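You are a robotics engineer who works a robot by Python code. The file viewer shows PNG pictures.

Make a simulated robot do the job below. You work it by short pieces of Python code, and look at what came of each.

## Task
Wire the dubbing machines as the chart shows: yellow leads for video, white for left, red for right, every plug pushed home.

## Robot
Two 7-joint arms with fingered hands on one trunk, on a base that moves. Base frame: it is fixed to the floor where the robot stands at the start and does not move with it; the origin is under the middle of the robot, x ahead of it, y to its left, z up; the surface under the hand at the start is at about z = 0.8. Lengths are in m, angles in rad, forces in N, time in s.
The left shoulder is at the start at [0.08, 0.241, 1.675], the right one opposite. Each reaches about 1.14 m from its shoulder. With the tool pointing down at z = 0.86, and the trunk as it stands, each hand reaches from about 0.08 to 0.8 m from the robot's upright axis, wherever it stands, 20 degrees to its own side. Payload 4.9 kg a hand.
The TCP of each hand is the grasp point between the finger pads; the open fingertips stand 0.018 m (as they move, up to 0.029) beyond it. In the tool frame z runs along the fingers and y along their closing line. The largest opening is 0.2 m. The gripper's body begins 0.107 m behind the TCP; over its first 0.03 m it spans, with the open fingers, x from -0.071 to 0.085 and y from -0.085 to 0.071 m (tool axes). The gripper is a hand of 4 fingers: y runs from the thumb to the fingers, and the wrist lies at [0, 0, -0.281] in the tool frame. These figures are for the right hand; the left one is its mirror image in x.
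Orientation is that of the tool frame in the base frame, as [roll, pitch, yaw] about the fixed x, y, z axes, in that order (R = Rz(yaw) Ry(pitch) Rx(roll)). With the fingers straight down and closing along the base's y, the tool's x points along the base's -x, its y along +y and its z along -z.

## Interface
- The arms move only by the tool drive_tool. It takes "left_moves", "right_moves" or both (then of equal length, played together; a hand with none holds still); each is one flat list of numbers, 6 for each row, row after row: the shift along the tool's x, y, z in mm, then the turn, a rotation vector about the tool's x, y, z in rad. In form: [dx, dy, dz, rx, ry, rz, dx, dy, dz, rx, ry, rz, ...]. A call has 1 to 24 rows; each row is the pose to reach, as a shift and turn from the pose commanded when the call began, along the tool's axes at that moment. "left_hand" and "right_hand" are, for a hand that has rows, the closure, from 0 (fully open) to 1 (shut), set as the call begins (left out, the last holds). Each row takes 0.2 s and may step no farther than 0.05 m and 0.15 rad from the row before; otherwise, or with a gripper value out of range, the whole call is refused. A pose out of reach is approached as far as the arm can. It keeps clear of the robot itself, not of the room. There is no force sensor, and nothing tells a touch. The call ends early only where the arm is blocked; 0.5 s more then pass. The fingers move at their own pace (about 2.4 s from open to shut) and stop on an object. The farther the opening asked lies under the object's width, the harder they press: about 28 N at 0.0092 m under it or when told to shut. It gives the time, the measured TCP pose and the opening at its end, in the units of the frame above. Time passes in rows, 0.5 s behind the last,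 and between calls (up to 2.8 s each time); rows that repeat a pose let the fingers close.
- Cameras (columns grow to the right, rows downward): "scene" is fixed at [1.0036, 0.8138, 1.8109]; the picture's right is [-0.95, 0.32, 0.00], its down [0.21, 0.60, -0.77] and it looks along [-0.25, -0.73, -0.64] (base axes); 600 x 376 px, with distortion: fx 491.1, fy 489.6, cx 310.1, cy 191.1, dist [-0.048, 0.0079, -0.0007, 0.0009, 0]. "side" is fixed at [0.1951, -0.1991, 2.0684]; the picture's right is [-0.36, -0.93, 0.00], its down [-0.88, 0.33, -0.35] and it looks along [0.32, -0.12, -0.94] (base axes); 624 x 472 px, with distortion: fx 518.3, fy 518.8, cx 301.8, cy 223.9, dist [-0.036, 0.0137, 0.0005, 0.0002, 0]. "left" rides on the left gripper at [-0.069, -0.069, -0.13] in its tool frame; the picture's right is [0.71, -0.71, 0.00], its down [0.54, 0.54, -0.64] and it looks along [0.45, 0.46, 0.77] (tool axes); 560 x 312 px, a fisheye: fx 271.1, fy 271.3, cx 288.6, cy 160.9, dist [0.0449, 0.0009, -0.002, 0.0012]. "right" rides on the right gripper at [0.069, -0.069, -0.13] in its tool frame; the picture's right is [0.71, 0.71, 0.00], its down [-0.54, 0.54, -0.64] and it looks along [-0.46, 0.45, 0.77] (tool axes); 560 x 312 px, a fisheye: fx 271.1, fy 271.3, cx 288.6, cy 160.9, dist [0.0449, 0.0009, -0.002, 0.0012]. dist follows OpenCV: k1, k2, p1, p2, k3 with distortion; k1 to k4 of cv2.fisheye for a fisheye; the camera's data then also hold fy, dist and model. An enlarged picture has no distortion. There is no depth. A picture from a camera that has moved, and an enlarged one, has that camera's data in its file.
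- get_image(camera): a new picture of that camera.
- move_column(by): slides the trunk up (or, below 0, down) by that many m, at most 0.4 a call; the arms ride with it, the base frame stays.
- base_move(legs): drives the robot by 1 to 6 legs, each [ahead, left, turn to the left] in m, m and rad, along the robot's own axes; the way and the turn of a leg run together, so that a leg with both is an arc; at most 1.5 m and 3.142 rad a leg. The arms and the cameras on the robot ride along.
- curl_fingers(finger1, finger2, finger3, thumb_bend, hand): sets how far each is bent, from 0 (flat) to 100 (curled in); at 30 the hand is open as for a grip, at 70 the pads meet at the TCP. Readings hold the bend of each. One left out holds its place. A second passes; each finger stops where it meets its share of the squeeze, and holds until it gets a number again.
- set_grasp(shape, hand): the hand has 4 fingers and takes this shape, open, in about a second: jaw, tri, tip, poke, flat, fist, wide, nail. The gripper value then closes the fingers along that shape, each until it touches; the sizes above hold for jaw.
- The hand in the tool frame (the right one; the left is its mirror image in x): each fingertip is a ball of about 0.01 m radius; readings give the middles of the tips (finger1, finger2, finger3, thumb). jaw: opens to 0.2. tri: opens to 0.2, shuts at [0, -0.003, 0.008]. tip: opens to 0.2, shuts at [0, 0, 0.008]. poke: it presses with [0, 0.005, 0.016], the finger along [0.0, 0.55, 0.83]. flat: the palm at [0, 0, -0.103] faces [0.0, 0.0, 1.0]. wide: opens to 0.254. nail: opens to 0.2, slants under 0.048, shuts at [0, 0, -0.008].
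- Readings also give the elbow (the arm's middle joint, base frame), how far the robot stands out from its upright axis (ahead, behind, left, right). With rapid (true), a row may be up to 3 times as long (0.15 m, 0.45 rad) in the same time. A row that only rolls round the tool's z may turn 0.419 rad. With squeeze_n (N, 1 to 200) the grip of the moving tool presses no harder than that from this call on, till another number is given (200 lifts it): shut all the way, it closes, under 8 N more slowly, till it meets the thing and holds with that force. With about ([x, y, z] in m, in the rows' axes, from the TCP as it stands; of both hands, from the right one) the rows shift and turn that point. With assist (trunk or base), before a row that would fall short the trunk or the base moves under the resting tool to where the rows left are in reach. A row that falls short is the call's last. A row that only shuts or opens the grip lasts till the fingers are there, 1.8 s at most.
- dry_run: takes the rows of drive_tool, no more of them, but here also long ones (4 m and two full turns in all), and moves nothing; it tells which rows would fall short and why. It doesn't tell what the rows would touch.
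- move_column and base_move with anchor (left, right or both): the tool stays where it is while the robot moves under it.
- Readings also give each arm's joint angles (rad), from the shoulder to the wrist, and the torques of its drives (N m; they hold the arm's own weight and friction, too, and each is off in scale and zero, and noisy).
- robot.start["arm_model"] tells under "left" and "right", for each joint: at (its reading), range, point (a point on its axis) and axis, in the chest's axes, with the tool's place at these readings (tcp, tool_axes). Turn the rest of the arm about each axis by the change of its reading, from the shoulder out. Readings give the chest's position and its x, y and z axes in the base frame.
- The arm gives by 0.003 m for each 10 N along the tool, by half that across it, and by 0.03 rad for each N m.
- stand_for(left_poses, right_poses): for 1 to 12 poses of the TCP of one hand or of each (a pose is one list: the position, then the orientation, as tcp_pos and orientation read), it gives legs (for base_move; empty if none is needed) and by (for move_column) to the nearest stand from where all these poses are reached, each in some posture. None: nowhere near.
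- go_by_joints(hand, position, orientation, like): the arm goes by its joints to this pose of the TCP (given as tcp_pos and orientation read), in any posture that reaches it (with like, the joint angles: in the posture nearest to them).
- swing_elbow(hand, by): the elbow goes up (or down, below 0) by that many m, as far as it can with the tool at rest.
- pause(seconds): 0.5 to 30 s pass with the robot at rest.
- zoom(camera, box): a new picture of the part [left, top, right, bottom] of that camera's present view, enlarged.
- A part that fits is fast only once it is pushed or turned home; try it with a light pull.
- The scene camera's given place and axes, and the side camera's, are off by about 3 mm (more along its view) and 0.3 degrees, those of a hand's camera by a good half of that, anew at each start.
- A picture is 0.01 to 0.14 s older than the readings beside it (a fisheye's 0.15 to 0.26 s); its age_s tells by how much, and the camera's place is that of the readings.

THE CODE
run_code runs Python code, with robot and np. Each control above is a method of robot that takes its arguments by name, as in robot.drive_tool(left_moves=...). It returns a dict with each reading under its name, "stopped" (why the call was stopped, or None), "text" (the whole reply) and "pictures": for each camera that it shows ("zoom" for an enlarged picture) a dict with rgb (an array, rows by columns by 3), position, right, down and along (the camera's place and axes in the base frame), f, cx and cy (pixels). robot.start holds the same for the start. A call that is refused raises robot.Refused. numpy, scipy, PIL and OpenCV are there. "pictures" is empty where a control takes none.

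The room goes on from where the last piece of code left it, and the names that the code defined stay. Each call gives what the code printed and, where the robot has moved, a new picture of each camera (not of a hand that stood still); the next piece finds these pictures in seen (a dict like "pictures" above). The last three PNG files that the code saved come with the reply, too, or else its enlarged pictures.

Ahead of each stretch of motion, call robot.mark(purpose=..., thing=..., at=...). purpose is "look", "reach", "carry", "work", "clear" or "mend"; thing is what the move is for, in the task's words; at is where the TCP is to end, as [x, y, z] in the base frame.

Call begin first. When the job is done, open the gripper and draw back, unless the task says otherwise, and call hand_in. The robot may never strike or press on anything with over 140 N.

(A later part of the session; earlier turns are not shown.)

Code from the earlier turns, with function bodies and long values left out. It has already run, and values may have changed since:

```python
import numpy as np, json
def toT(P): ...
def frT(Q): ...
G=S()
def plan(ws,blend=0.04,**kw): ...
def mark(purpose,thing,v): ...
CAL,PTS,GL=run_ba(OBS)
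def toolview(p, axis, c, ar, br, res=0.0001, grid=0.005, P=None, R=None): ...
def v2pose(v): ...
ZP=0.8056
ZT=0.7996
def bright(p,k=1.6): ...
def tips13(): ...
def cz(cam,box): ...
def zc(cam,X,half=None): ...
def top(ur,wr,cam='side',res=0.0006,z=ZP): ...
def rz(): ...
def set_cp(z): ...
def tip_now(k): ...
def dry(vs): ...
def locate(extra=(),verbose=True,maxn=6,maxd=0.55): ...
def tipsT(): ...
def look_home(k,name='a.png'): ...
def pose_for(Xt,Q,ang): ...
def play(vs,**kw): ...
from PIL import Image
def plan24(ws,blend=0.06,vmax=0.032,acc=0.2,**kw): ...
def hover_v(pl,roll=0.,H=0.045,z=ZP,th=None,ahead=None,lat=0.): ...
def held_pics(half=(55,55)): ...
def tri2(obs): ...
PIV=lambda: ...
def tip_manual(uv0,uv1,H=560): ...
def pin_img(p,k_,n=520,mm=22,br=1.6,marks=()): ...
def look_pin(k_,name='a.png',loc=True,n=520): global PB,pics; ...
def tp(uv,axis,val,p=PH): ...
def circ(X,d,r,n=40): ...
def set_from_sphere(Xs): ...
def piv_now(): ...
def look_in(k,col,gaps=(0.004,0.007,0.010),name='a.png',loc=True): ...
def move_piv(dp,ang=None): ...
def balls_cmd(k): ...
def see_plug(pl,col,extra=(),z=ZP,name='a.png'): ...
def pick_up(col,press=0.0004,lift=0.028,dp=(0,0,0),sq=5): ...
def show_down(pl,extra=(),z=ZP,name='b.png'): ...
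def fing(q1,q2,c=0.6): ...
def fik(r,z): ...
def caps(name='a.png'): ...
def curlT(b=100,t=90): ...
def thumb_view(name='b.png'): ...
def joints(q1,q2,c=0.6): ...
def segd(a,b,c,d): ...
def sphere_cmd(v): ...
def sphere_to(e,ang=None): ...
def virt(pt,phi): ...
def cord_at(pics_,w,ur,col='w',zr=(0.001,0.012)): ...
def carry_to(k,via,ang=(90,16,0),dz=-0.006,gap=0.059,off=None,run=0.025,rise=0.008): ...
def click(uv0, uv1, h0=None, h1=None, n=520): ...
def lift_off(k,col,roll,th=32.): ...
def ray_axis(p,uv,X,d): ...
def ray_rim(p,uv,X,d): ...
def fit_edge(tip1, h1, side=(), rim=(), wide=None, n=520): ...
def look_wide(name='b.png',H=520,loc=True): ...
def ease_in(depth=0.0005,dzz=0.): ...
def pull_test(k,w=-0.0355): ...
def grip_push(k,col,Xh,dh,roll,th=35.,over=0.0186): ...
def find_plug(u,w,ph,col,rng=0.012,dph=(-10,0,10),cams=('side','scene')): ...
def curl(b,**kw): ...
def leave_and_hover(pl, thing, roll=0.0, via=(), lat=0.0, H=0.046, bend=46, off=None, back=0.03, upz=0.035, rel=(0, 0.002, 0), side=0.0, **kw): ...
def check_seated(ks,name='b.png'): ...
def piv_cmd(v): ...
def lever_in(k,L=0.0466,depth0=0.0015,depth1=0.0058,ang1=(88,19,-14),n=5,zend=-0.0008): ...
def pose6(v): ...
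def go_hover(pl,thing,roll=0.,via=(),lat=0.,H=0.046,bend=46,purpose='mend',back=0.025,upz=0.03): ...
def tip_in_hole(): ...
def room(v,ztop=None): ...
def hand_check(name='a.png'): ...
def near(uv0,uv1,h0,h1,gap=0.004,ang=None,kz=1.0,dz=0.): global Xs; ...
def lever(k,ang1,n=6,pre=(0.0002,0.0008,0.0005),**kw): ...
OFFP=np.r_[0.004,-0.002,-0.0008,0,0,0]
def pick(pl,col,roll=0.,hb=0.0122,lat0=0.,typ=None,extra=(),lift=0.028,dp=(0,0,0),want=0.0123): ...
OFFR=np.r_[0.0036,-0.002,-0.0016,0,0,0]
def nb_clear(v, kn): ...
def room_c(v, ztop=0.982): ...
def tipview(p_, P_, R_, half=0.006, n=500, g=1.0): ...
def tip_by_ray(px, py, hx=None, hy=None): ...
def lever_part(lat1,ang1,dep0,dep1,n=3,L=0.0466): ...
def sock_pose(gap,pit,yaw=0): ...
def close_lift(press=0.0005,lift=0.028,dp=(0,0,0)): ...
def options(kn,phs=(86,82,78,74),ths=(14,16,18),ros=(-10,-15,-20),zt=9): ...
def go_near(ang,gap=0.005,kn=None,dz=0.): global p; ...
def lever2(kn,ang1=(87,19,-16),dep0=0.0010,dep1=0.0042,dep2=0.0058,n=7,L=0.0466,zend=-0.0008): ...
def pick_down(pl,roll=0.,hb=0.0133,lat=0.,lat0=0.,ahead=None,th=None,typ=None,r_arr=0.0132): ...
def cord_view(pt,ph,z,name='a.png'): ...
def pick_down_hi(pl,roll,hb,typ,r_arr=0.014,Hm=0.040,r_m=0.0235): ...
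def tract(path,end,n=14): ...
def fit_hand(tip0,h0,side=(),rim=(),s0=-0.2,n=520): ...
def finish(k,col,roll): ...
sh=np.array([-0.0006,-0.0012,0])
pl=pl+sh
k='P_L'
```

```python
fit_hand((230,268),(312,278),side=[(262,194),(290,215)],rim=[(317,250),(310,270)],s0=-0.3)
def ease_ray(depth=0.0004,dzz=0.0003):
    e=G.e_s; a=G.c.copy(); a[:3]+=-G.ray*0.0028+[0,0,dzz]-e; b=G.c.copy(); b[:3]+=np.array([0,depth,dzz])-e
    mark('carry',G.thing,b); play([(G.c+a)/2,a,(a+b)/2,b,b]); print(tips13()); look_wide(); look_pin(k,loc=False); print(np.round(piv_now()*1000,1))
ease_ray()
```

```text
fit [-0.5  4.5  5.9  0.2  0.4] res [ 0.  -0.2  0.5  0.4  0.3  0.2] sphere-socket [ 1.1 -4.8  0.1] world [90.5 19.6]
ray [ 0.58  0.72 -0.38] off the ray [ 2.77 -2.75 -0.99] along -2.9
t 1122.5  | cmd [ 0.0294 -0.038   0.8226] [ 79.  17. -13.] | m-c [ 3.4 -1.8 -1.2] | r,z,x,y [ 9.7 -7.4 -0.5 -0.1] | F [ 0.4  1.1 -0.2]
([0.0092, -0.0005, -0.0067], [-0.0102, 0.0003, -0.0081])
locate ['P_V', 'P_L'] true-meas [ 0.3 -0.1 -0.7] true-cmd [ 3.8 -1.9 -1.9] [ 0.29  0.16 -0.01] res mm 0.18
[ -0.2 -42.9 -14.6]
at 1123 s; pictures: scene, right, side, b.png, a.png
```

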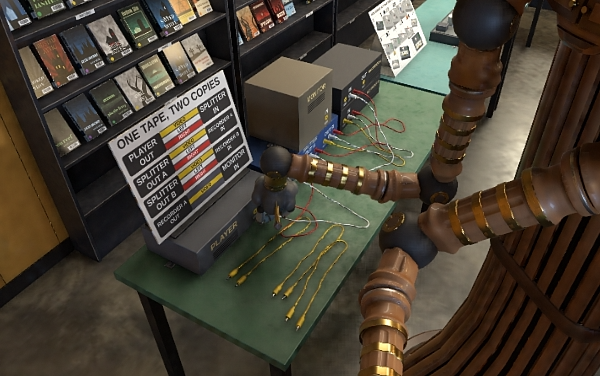

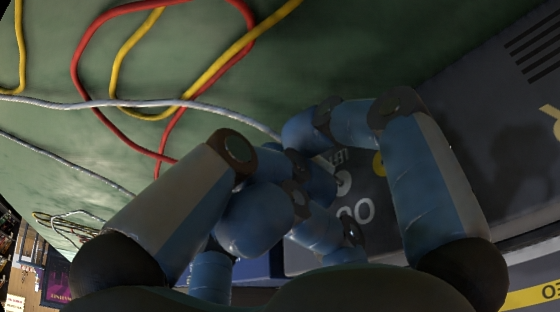

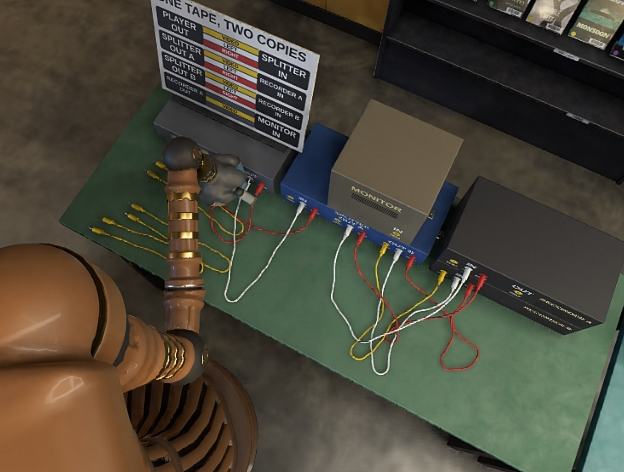

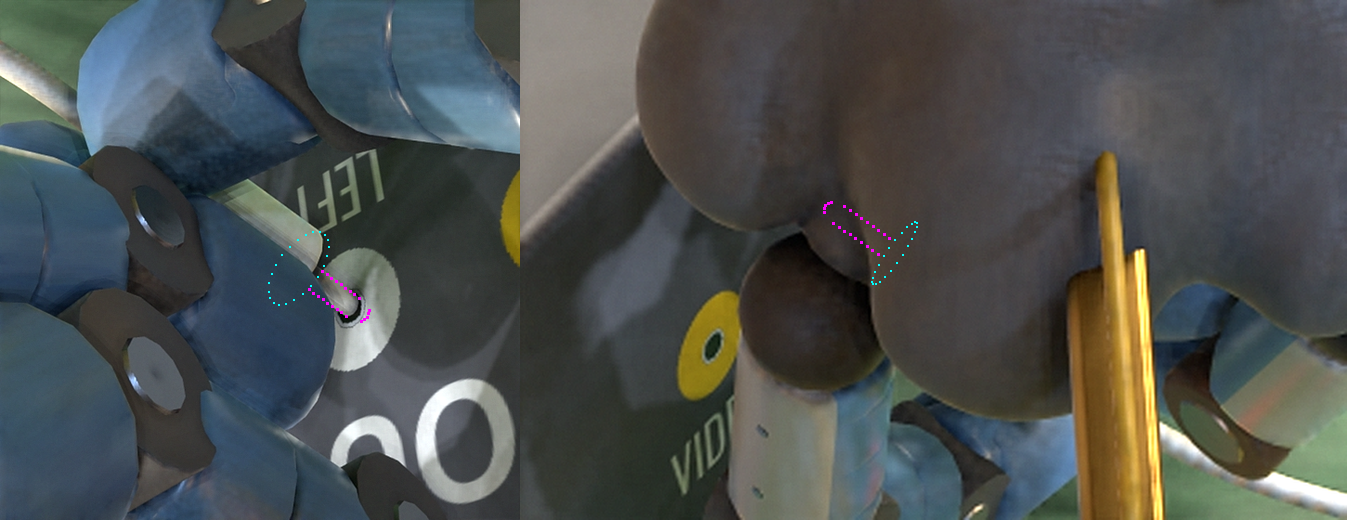

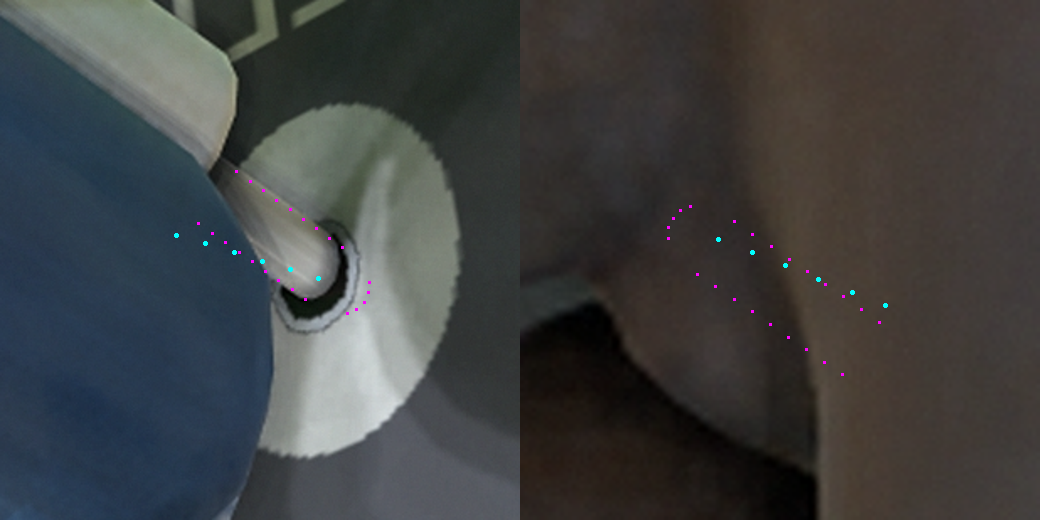

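```python
lever2('P_R',n=6,dep0=0.0014,dep1=0.0042,dep2=0.0060)
```

```text
pivot [ -0.2 -42.9 -14.6] depth now 1.4
[(17.7, 2.6), (18.8, 3.5), (19.8, 4.7), (21.0, 6.1), (21.8, 7.9), (22.7, 9.8), (22.3, 8.9), (21.9, 8.0)]
t 1124.5  | cmd [ 0.0296 -0.0358  0.8364] [ 87.  19. -16.] | m-c [ 3.4 -2.8 -0.6] | r,z,x,y [10.4 -7.  -0.7 -1.1] | F [0.2 2.1 1.1]
([0.0097, -0.0015, -0.0067], [-0.0111, -0.0007, -0.0073])
locate ['P_V', 'P_L'] true-meas [-0.1 -0.1 -1.5] true-cmd [ 3.4 -2.9 -2.1] [-0.04 -0.07  0.08] res mm 0.22
pivot [ -0.4 -41.6  -0.9]
at 1125 s; pictures: scene, right, side, a.png
```

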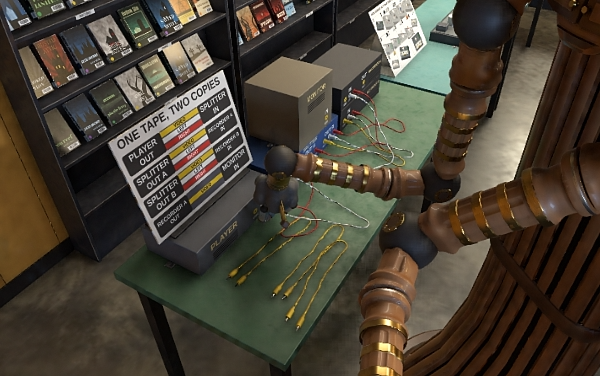

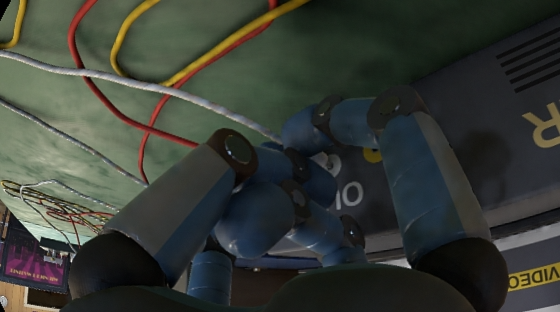

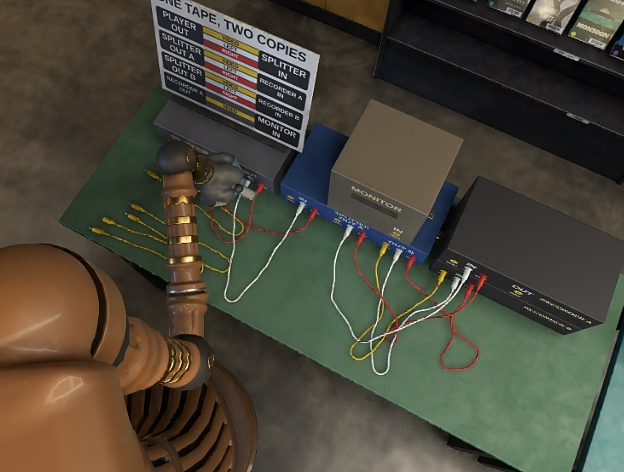

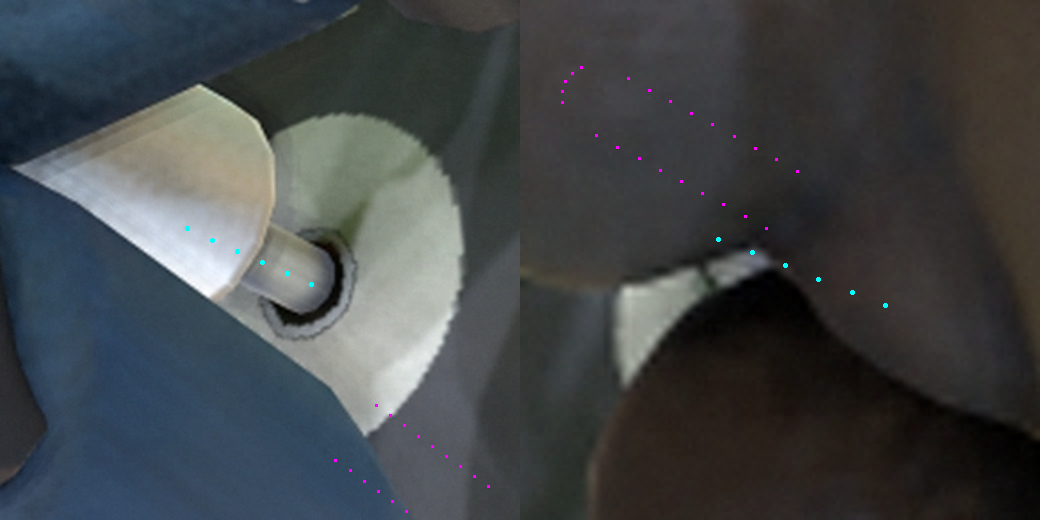

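```python
a=G.c.copy(); a[1]+=0.0012; a[2]+=0.0008; mark('carry',G.thing,a); play([a]); look_pin(k,name='b.png')
ok=finish(k,'w',-14); print(ok)
```

```text
t 1125.1  | cmd [ 0.0296 -0.0346  0.8372] [ 87.  19. -16.] | m-c [ 2.8 -2.8 -2. ] | r,z,x,y [10.5 -7.  -0.7 -0.9] | F [ 0.6  3.8 -0.1]
locate ['P_V', 'P_L'] true-meas [ 0.4  0.  -0.4] true-cmd [ 3.2 -2.8 -2.4] [-0.05 -0.06  0.08] res mm 0.18
t 1126.9  | cmd [ 0.0306 -0.0411  0.8548] [ 90.  32. -14.] | m-c [ 1.5 -1.  -0.1] | r,z,x,y [ 9.2 -7.9  0.  -0.2] | F [ 0.2  0.7 -0.4]
curl 65.5 t 1128.2  | cmd [ 0.0306 -0.0411  0.8548] [ 90.  32. -14.] | m-c [ 1.9 -0.9 -0.2] | r,z,x,y [19.6  5.1  0.8  0. ] | F [0.2 0.1 0.3]
[[0.0204, 0.0, 0.0052], [0.0001, -0.024, -0.0714], [-0.0188, 0.0, 0.005], [-0.0001, 0.0234, -0.0282]]
locate [] true-meas [0. 0. 0.] true-cmd [ 1.9 -0.9 -0.2] [0.1  0.   0.02] res mm None
gap mm 10.8 pitch 9.4 yaw 2.0 score 0.35
relief in tool [  3.6 -12.9  30.9] tips [-0.0027 -0.0464  0.0213]
grip at [  0.  -43.4  -7.7]
t 1130.0  | cmd [ 0.032  -0.0396  0.8274] [ 90.  37. -14.] | m-c [ 3.4 -1.1 -0.1] | r,z,x,y [22.2  8.4  0.3  0.2] | F [ 0.1  0.3 -0.4]
locate ['P_L'] true-meas [-0.3 -0.  -0.7] true-cmd [ 3.1 -1.1 -0.8] [ 0.11  0.15 -0.04] res mm 0.06
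miss [-1.2  0.3  1.3]
curl 70 t 1131.3  | cmd [ 0.032  -0.0396  0.8274] [ 90.  37. -14.] | m-c [ 3.  -1.8 -0.4] | r,z,x,y [10.8  9.6  1.1 -1.2] | F [-0.3  1.6  0.2]
curl 100 t 1132.2  | cmd [ 0.032  -0.0396  0.8274] [ 90.  37. -14.] | m-c [ 3.1 -1.6 -0.5] | r,z,x,y [ 9.9  9.4 -0.3  0.4] | F [0.1 1.1 0.6]
([0.0096, 0.0004, 0.0092], [-0.0102, 0.0004, 0.0097])
t 1133.7  | cmd [ 0.0301 -0.0266  0.8388] [ 90.  35. -14.] | m-c [ 3.7 -6.   0.4] | r,z,x,y [10.2  8.8  0.3 -4.4] | F [0.  9.  1.3]
([0.0105, -0.0045, 0.0092], [-0.0099, -0.0044, 0.0085])
locate ['P_L'] true-meas [-0.4 -0.3 -2. ] true-cmd [ 3.3 -6.3 -1.6] [ 0.28 -0.43  0.02] res mm 0.11
balls [  0.1 -39.   -1.5]
t 1134.9  | cmd [ 0.0289 -0.0147  0.8426] [ 90.  35. -14.] | m-c [ 1.7 -8.2 -1.7] | r,z,x,y [ 10.    7.6   0.1 -10.5] | F [-0.8 20.7  3. ]
([0.0101, -0.0094, 0.0079], [-0.0099, -0.0115, 0.0072])
locate ['P_L'] true-meas [ 1.2 -0.6  0.3] true-cmd [ 2.9 -8.8 -1.5] [ 0.27 -0.47 -0.38] res mm 0.09
balls [ -0.8 -35.3   0.2]
False
at 1135 s; pictures: scene, right, side, b.png, a.png
```

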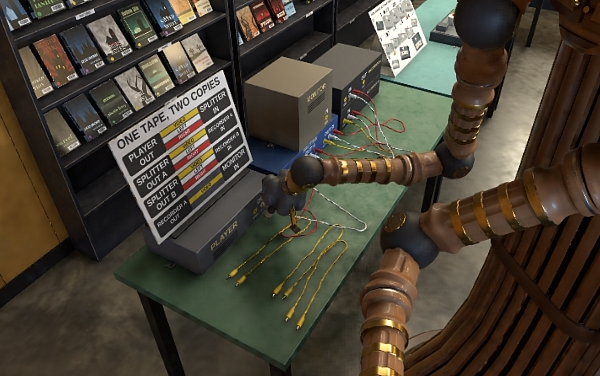

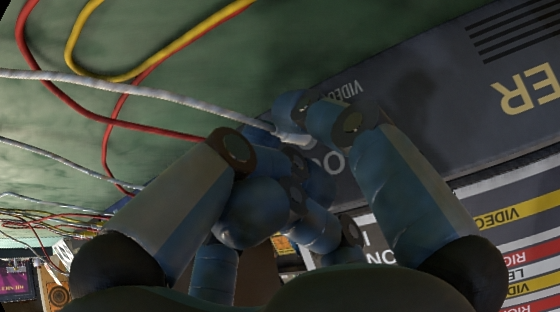

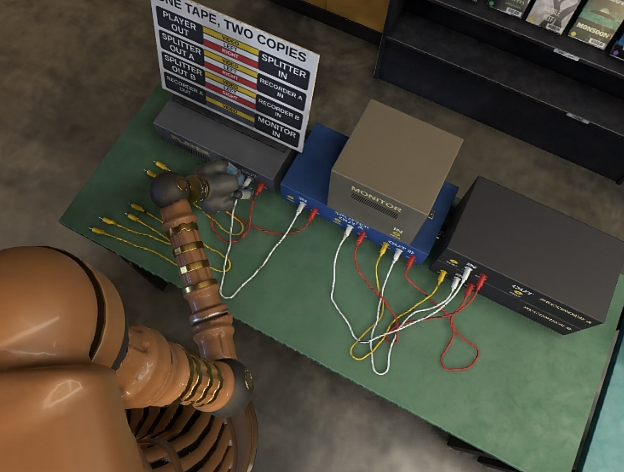

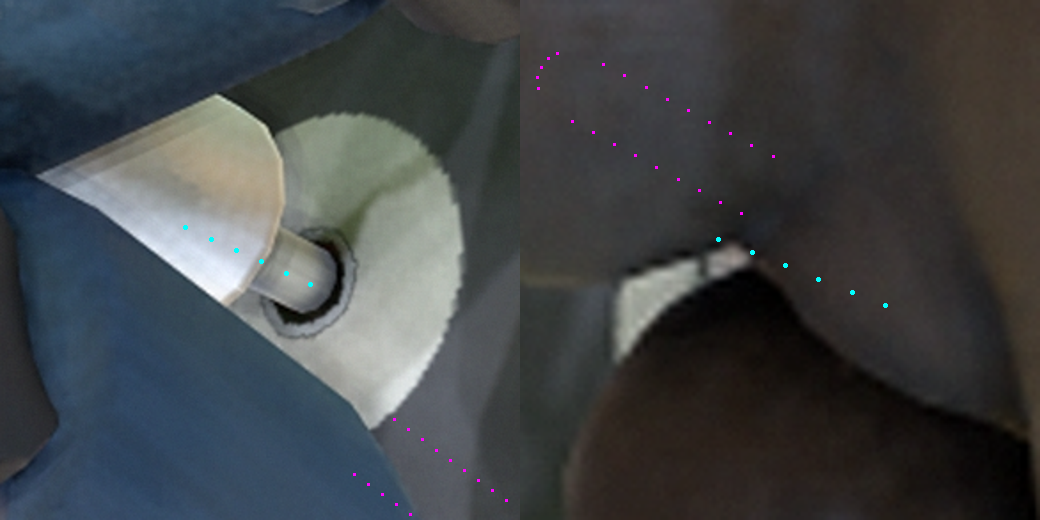

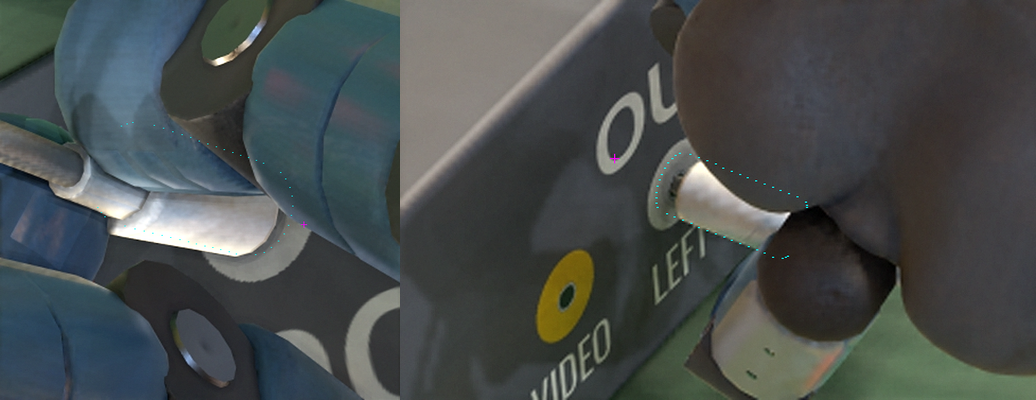

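```python
a=G.c.copy(); a[:3]+=[0.0008,0,-0.002]; mark('work',G.thing+', push home',a); play([(G.c+a)/2,a,a]); print(tips13())
look_home(k); bl=np.mean(tipsT(),0)+[0,0,ZT]-PTS[k]; print('balls',np.round(bl*1000,1))
```

```text
t 1135.7  | cmd [ 0.0297 -0.0147  0.8406] [ 90.  35. -14.] | m-c [ 3.3 -5.5 -0.3] | r,z,x,y [10.   8.2  0.2 -8.5] | F [-0.5 14.9  2.8]
([0.0102, -0.0079, 0.0085], [-0.0098, -0.0091, 0.0079])
locate [] true-meas [0. 0. 0.] true-cmd [ 3.3 -5.5 -0.3] [ 0.28 -0.36 -0.32] res mm None
balls [  0.2 -30.   -0.2]
at 1136 s; pictures: scene, side, a.png
```

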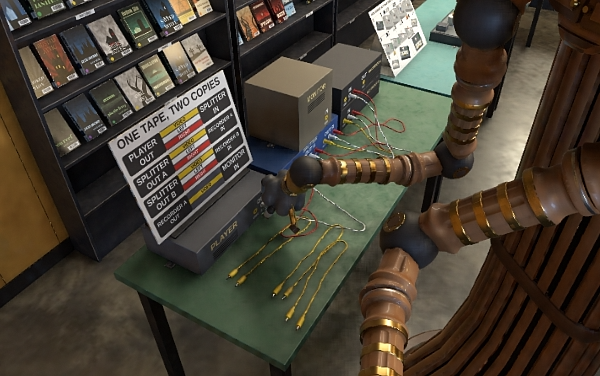

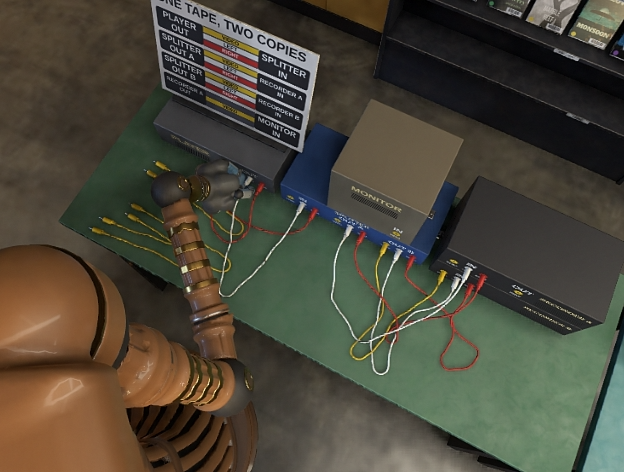

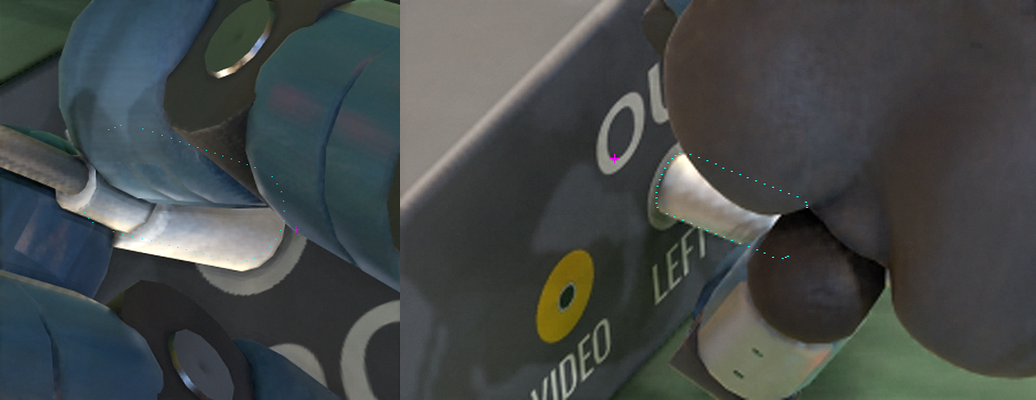

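```python
pull_test(k,w=-0.0368)
```

```text
t 1136.9  | cmd [ 0.0315 -0.0329  0.8353] [ 90.  35. -14.] | m-c [ 2.5  0.1 -3.6] | r,z,x,y [ 9.8  8.8  0.6 -0.1] | F [ 0.1 -4.7  1.9]
([0.0104, 0.0014, 0.0092], [-0.0093, -0.0015, 0.0084])
at 1137 s; pictures: scene, right, side, a.png
```

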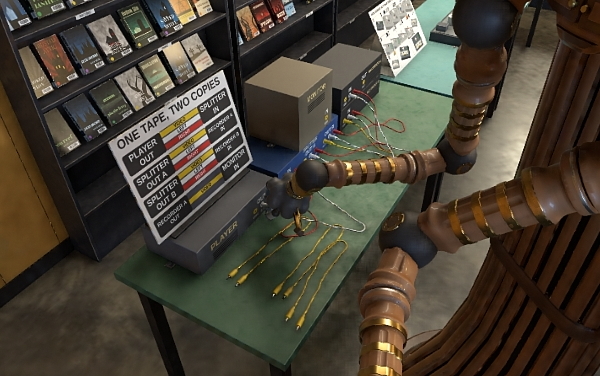

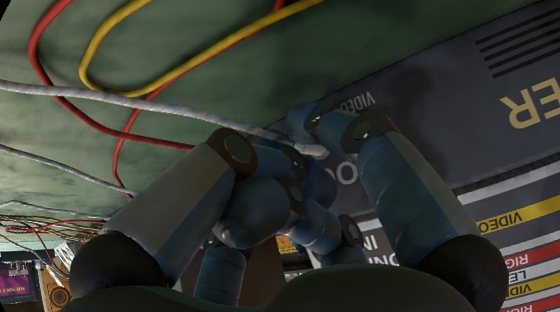

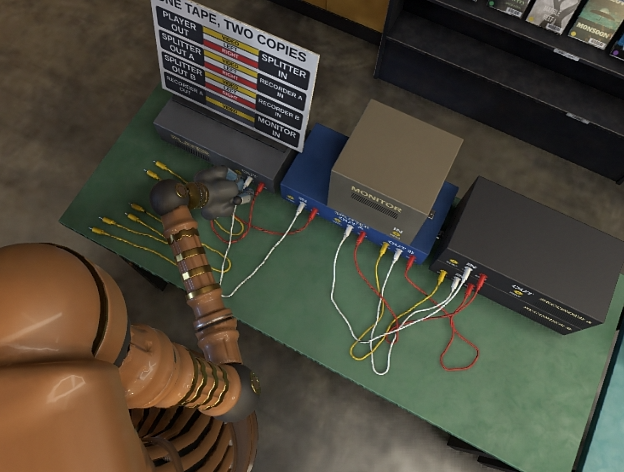

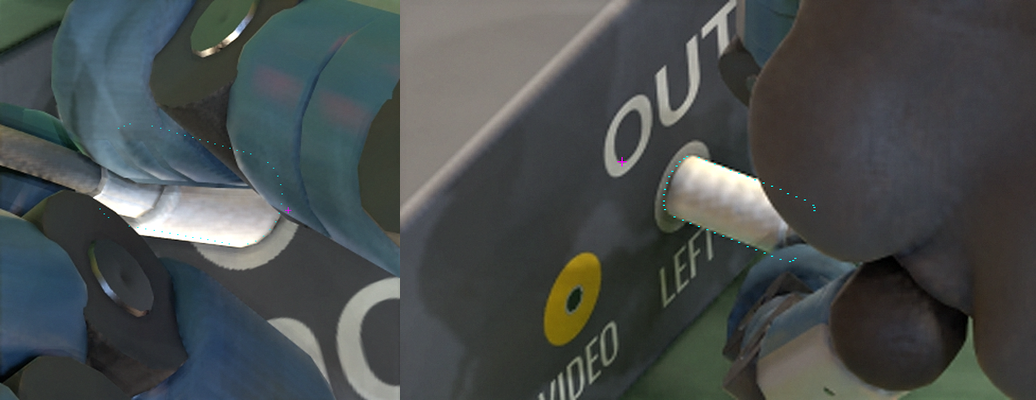

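```python
G.used.add(k)
top((-0.30,0.32),(-0.34,0.02),cam='side',res=0.0006).save('a.png')
top((-0.30,0.32),(-0.34,0.02),cam='scene',res=0.0006).save('b.png')
X=frT([0.05,-0.24,ZP]); Image.fromarray(bright(zc('scene',X,(40,25)),1.4)['rgb']).resize((1000,627),Image.LANCZOS).save('c.png')
```

```text
at 1137 s; pictures: a.png, b.png, c.png
```

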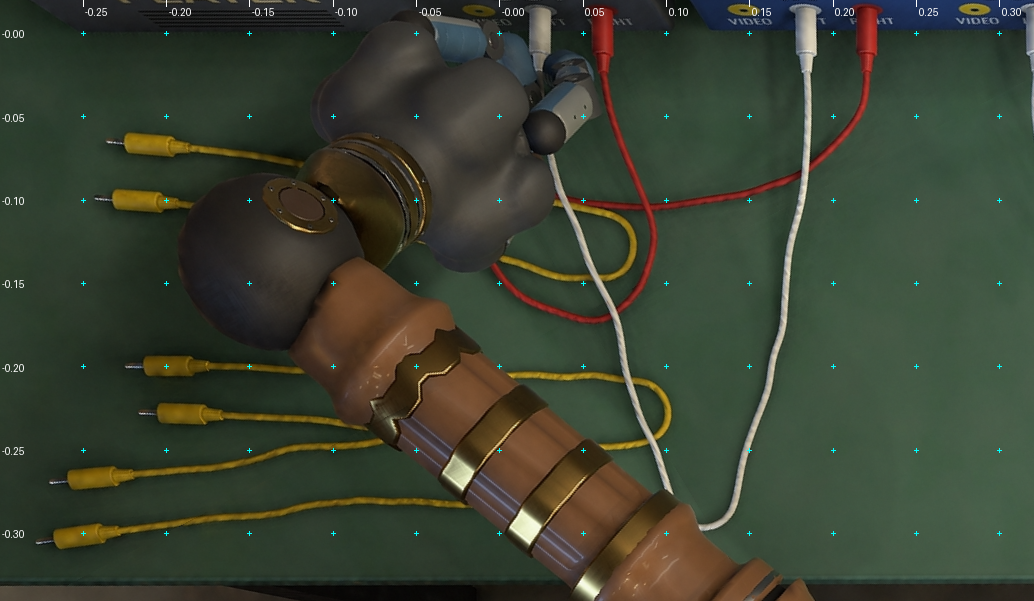

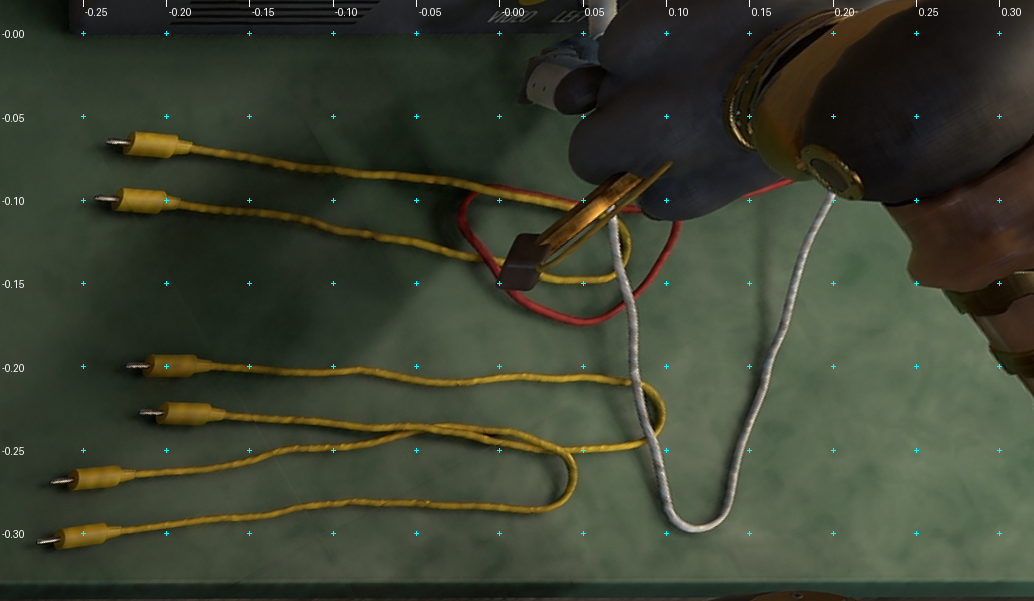

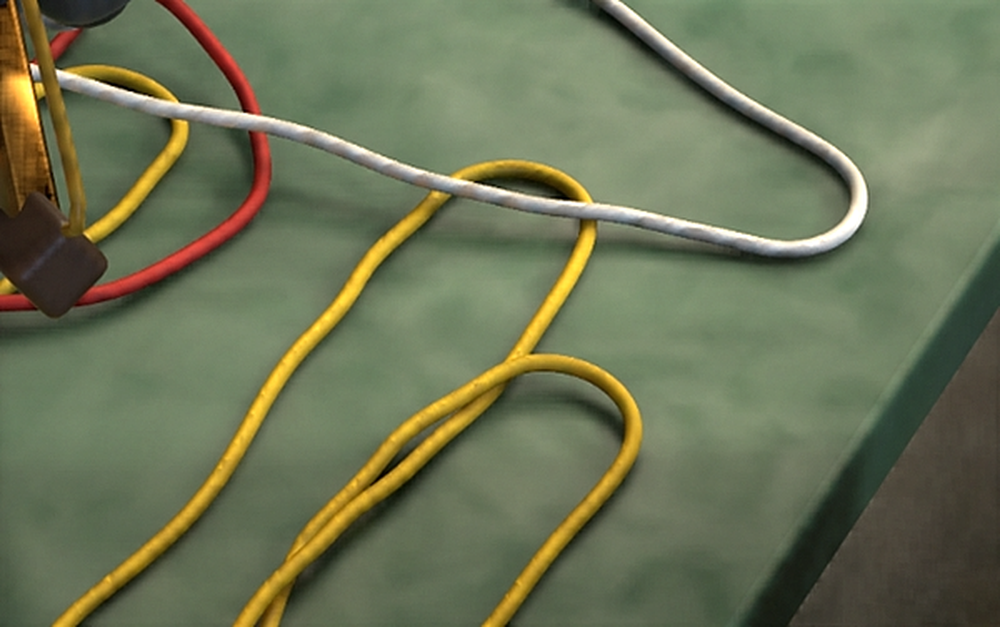

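```python
y4f=find_plug(-.2436,-.2666,185,'y',rng=0.002,dph=(-2,2)); y4n=find_plug(-.252,-.302,188,'y',rng=0.002,dph=(-2,2))
y3f=find_plug(-.198,-.199,180,'y',rng=0.002,dph=(-2,2)); y3n=find_plug(-.189,-.228,179,'y',rng=0.002,dph=(-2,2))
y1f=find_plug(-.210,-.0667,176,'y',rng=0.002,dph=(-2,2)); y1n=find_plug(-.2169,-.1003,176,'y',rng=0.002,dph=(-2,2))
cp=G.cp[2]; set_cp(0.)
for q,ro in((y4n,-7),(y4f,0)):
    h=hover_v(q,ro,H=0.046)-OFFP; lo=hover_v(q,ro,H=0.012)-OFFP
    dry(plan24([np.array([0.02,-0.07,0.88,90,30,-12.]),np.array([-0.1,-0.2,0.90,145,8,-7.]),h,lo],blend=0.05,vmax=0.046,acc=0.35)[-24:])
set_cp(cp); print(G.r['right_joint angles'],G.r['left_tcp_pos'],toT(np.array(G.r['left_tcp_pos'])))
Image.fromarray(seen['side']['rgb']).save('a.png')
```

```text
[ -0.2437  -0.2666 185.0736] 0.65
[ -0.252   -0.3016 187.9754] 0.66
[ -0.1985  -0.1994 179.6567] 0.52
[ -0.1902  -0.2281 178.2056] 0.62
[ -0.2098  -0.0666 175.1342] 0.66
[ -0.2169  -0.1002 175.8237] 0.61
every row is in reach
every row is in reach
[-0.681, -0.375, 0.737, 2.032, -0.358, -1.485, 0.763] [0.8612, 0.6225, 0.8896] [-0.6178 -0.6271  0.8896]
at 1137 s; pictures: scene, side, a.png
```

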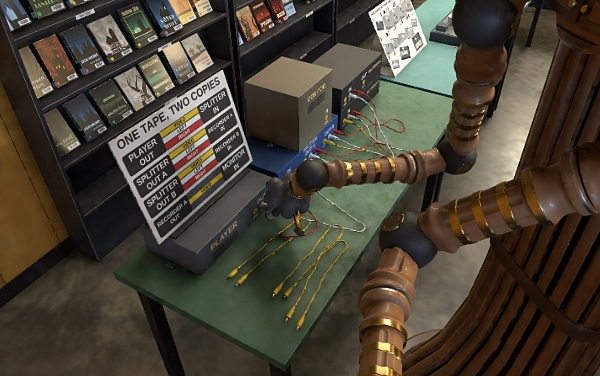

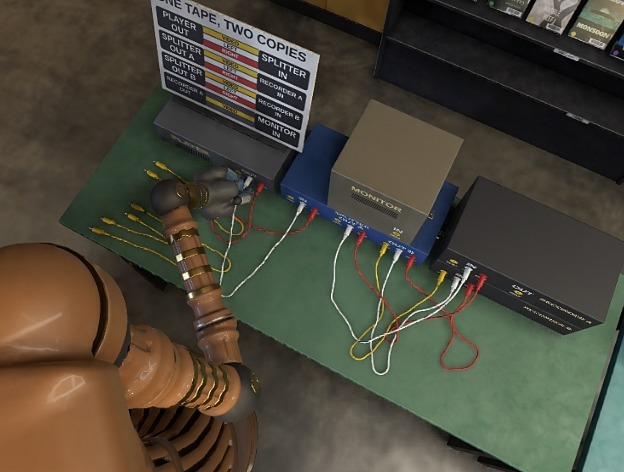

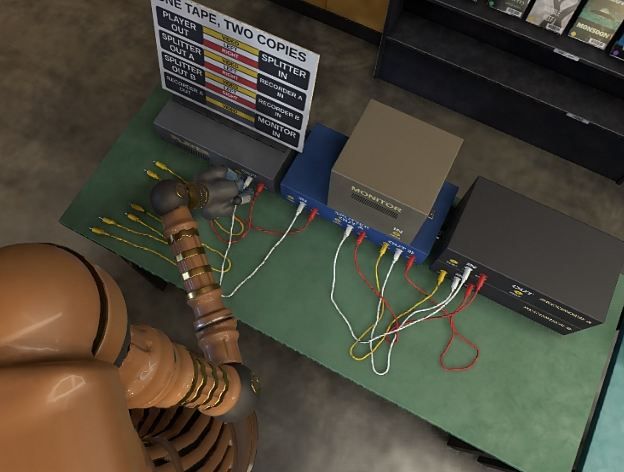

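```python
pl=y4f
leave_and_hover(pl,'yellow lead, first plug',roll=0,via=[[-0.06,-0.17,0.895,130,12,-6]],rel=(0,0.003,0.001))
pl=see_plug(pl,'y',extra=[(*y4n,'y'),(*y3n,'y')]); check_seated(['P_L','P_R'])
```

```text
t 1137.6  | cmd [ 0.0315 -0.0299  0.8363] [ 90.  35. -14.] | m-c [ 3.8 -1.8 -1.4] | r,z,x,y [ 9.7  8.   0.9 -1.8] | F [ 0.9 -0.   2.4]
curl 46 t 1138.9  | cmd [ 0.0315 -0.0299  0.8363] [ 90.  35. -14.] | m-c [ 3.8 -2.6 -2.4] | r,z,x,y [15.   8.8  1.  -0.2] | F [0.3 0.3 0.2]
t 1140.2  | cmd [ 0.0315 -0.0629  0.8703] [ 90.  35. -14.] | m-c [ 3.8 -1.9 -2.7] | r,z,x,y [20.7  7.4  0.6  0.2] | F [ 0.8  0.6 -0.1]
16 rows
every row is in reach
t 1144.4  | cmd [-0.2273 -0.2628  0.8371] [185.1   2.    0. ] | m-c [ 3.7 -0.5 -2.3] | r,z,x,y [69.6  8.2 -0.6  0.4] | F [-0.2  0.1 -0.6]
[[0.0689, 0.0006, 0.0077], [-0.0002, -0.0247, -0.0725], [-0.0702, 0.0002, 0.0087], [-0.0004, 0.0227, -0.0228]] [-1.093, -0.037, 0.915, 1.95, 0.047, -1.895, -0.62]
locate ['plug'] true-meas [-1.6 -2.5  0.2] true-cmd [ 2.1 -3.  -2.1] [ 0.09 -0.12 -0.27] res mm 0.12
hand cam [ -0.2436  -0.2666 185.3746] 0.78 vs given [0.1 0.  0.3]
two cams [-0.2438 -0.2665  0.8053] [185.9   0.7] [(np.float32(0.77), np.float32(0.59)), (np.float32(0.63), np.float32(0.44))]
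at 1144 s; pictures: scene, right, side, a.png, b.png
```

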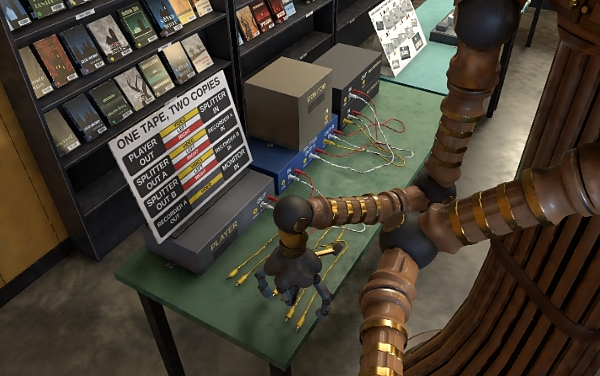

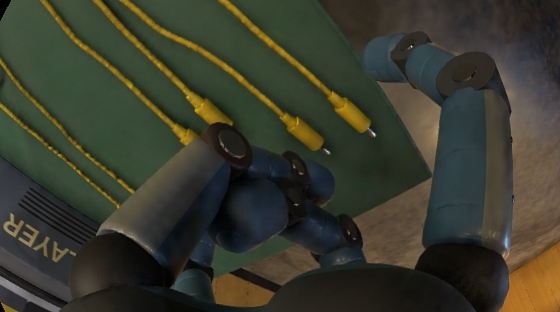

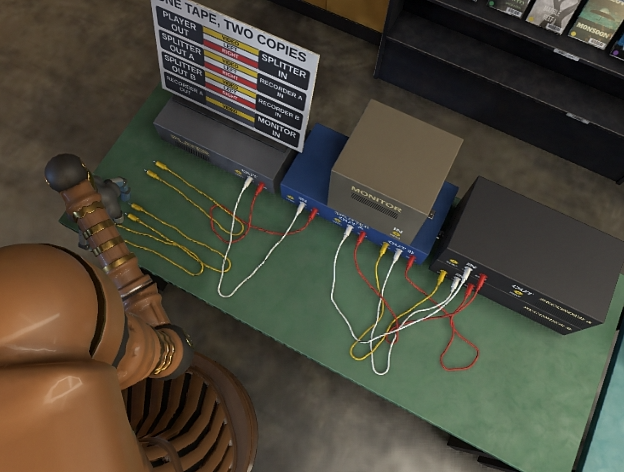

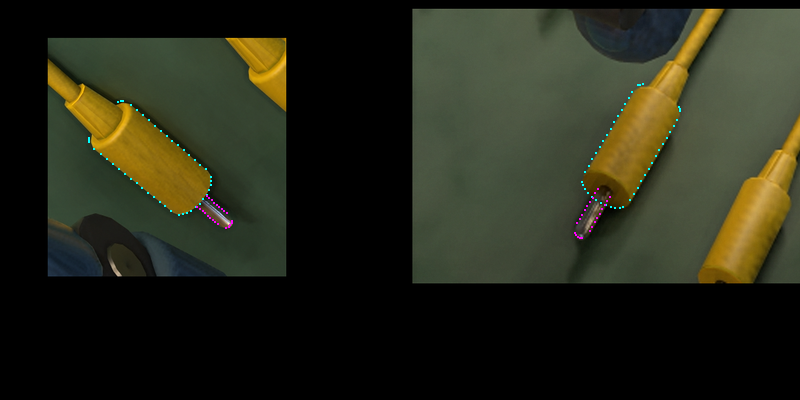

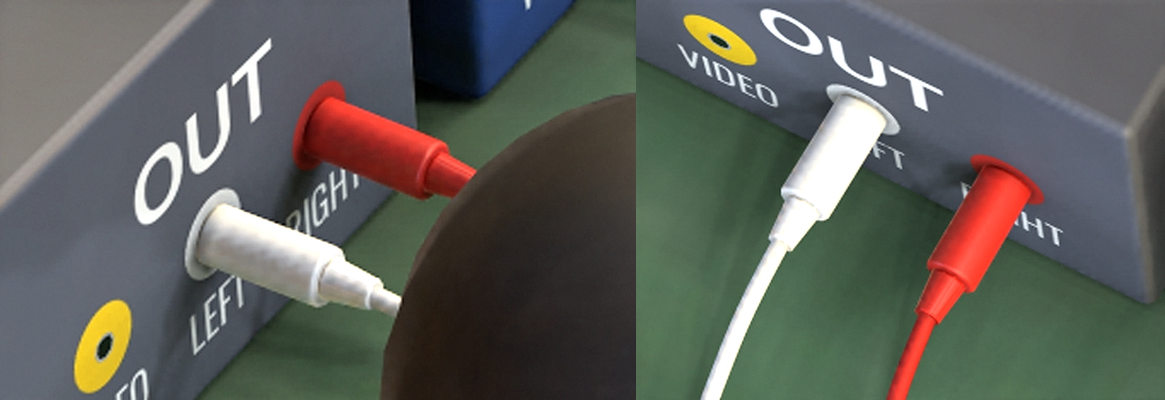

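```python
ok=pick(pl,'y',roll=0,typ=[0.003,-0.0027,-0.0018],extra=[(*y4n,'y'),(*y3n,'y')]); print(ok)
if ok:
    locate(verbose=False)
    p3=cz('right',[270,70,450,250]); toolview(bright(p3,2.2),1,-0.0115,(0.0,0.11),(-0.09,0.01),res=0.00015,grid=0.01).save('a.png')
    X=G.P+G.R@G.Xt; Image.fromarray(bright(zc('scene',X,(30,18.8)),1.5)['rgb']).save('b.png')
else: show_down(pl)
```

```text
t 1145.0  | cmd [-0.2257 -0.2618  0.8363] [185.4   2.    0. ] | m-c [ 5.2 -0.9 -1.6] | r,z,x,y [69.6  8.2 -0.6  0.4] | F [ 0.1 -0.  -0.2]
curl 100 t 1146.3  | cmd [-0.2257 -0.2618  0.8363] [185.4   2.    0. ] | m-c [ 5.  -1.  -1.5] | r,z,x,y [55.   7.8 -0.3  0.2] | F [ 0.1  0.  -0.3]
t 1148.2  | cmd [-0.2257 -0.2618  0.8213] [185.4   2.    0. ] | m-c [ 3.3 -0.8 -1.7] | r,z,x,y [26.  -2.4 -0.1  0. ] | F [-0.1 -0.  -0.1]
t 1151.7  | cmd [-0.2257 -0.2618  0.8041] [185.4   2.    0. ] | m-c [ 4.5 -1.7 -3.1] | r,z,x,y [10.2 -9.5  0.9  0. ] | F [-0.2 -0.1 -0.5]
locate ['plug'] true-meas [-0.8 -1.5  0.2] true-cmd [ 3.7 -3.2 -2.8] [ 0.19 -0.07 -0.06] res mm 0.1
balls z 11.1 final 12.1 press -0.2 rear face [-0.5  8.8 -4.1]
t 1152.5  | cmd [-0.2257 -0.2618  0.8042] [185.4   2.    0. ] | m-c [ 4.5 -1.7 -3.2] | r,z,x,y [10.2 -9.5  0.9  0. ] | F [-0.1  0.1 -1. ]
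curl 100 t 1153.4  | cmd [-0.2257 -0.2618  0.8042] [185.4   2.    0. ] | m-c [ 4.6 -1.7 -2.9] | r,z,x,y [10.7 -9.6  0.3 -0. ] | F [-0.6 -0.1 -1.8]
t 1154.8  | cmd [-0.2257 -0.2618  0.8322] [185.4   2.    0. ] | m-c [ 5.3 -1.1 -1.7] | r,z,x,y [10.5 -9.4  0.1 -0.1] | F [ 0.2  0.1 -0.7]
[[0.0106, -0.0002, -0.0092], [0.0005, -0.0207, -0.072], [-0.0104, 0.0, -0.0096], [-0.0001, 0.0246, -0.0264]]
True
at 1155 s; pictures: scene, right, side, a.png, b.png
```

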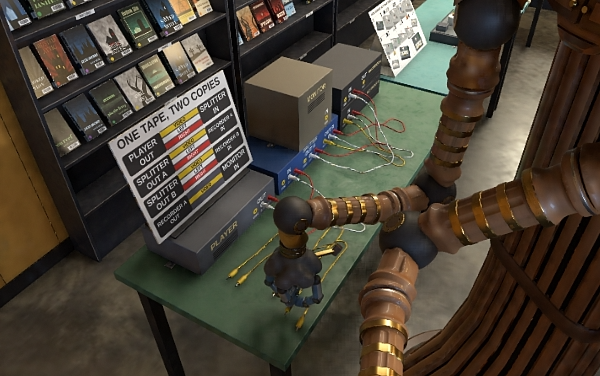

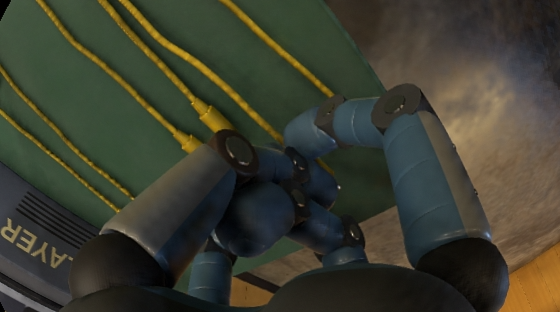

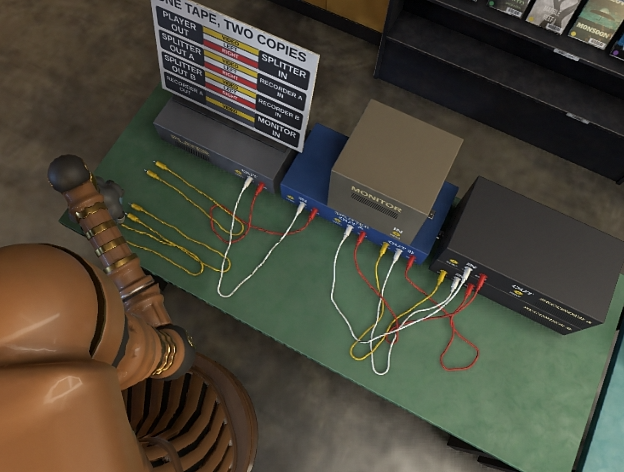

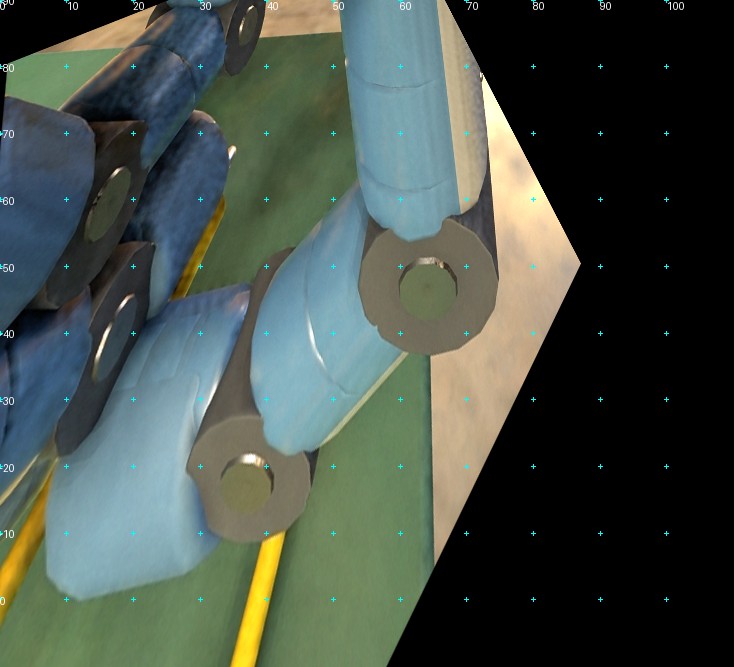

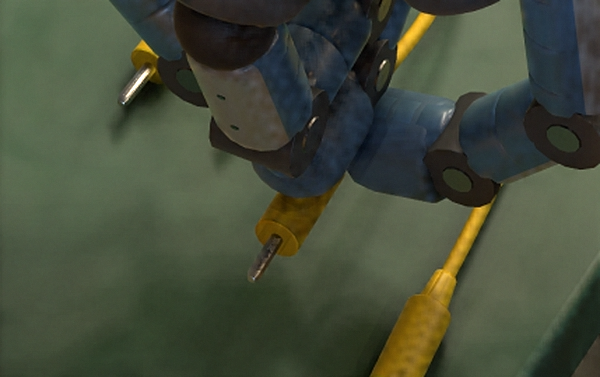

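```python
def fing_clear(v,kn,side):
    # distance (mm) from a finger's axis to the axis of a seated neighbour (barrel, relief); side -1 right, +1 left
    P,R=v2pose(v+np.r_[G.off[:3],0,0,0]); s=np.linspace(0,1,14)[:,None]
    a=np.array([side*0.0105,0,-0.0098]); b=np.array([side*0.037,0,-0.0182]); c=np.array([side*0.064,0,-0.047])
    T=toT(P+np.vstack([a+(b-a)*s,b+(c-b)*s])@R.T); out=[]
    for w0,w1 in((0,-0.026),(-0.026,-0.037)):
        N=PTS[kn]+np.c_[np.zeros(12),np.linspace(w0,w1,12),np.zeros(12)]
        out.append(np.linalg.norm(T[:,None]-N[None],axis=2).min()*1000)
    return np.round(out,1)
nb_clear=lambda v,kn: fing_clear(v,kn,-1)
def carry_long(k,via,ang,dz,gap,run=0.025,rise=0.018,vmax=0.04):
    pre=pose_for(PIV(),PTS[k]+[0,-gap,dz],list(ang))-OFFR
    d=pre.copy(); d[:3]+=[0.001,-run,rise]
    vs=plan([np.array(v,float) for v in via]+[d,pre],blend=0.06,vmax=vmax,acc=0.2,wmax=0.13); print(len(vs),'rows')
    if not dry(vs): return False
    mark('carry',G.thing,pre); play(vs); print(tips13(),G.r['right_joint angles']); return True
Image.fromarray(seen['side']['rgb']).save('a.png')
```

```text
at 1155 s; pictures: a.png
```

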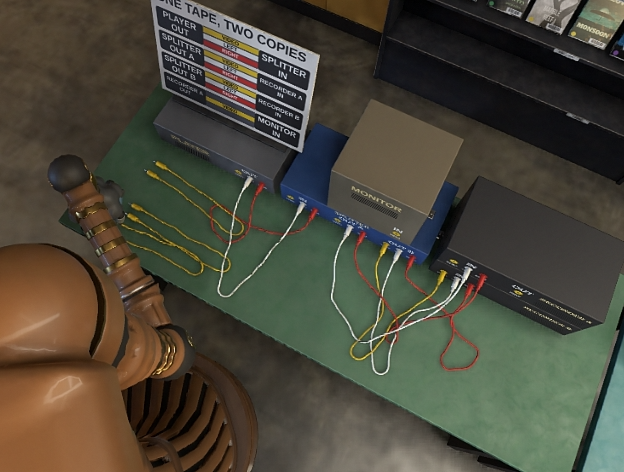

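```python
k='SA_V'; G.ztop=9
def arc(via,vmax=0.036):
    vs=plan24([np.array(v,float) for v in via],blend=0.08,vmax=vmax,acc=0.2,wmax=0.14); print(len(vs),'rows')
    if len(vs)>24 or not dry(vs): return False
    mark('carry',G.thing,vs[-1]); play(vs); print(tips13(),G.r['right_joint angles']); return True
ok=arc([[-0.22,-0.25,0.875,165,6,0],[-0.165,-0.215,0.935,128,12,-2],[-0.02,-0.195,0.975,100,14,-3],[0.20,-0.19,0.93,90,15,-4],[0.295,-0.185,0.872,88,15,-5]])
if ok: X=G.P+G.R@G.Xt; Image.fromarray(bright(zc('scene',X,(30,18.8)),1.5)['rgb']).save('b.png')
```

```text
24 rows
every row is in reach
t 1160.8  | cmd [ 0.295 -0.185  0.872] [88. 15. -5.] | m-c [ 2.5  0.5 -1.3] | r,z,x,y [10.5 -9.4  0.1 -0.1] | F [ 0.6 -0.3  1.2]
([0.0106, -0.0002, -0.0092], [-0.0104, 0.0, -0.0096]) [-0.248, -0.909, 0.81, 2.335, 0.386, -1.429, 0.578]
at 1161 s; pictures: scene, right, side, b.png
```

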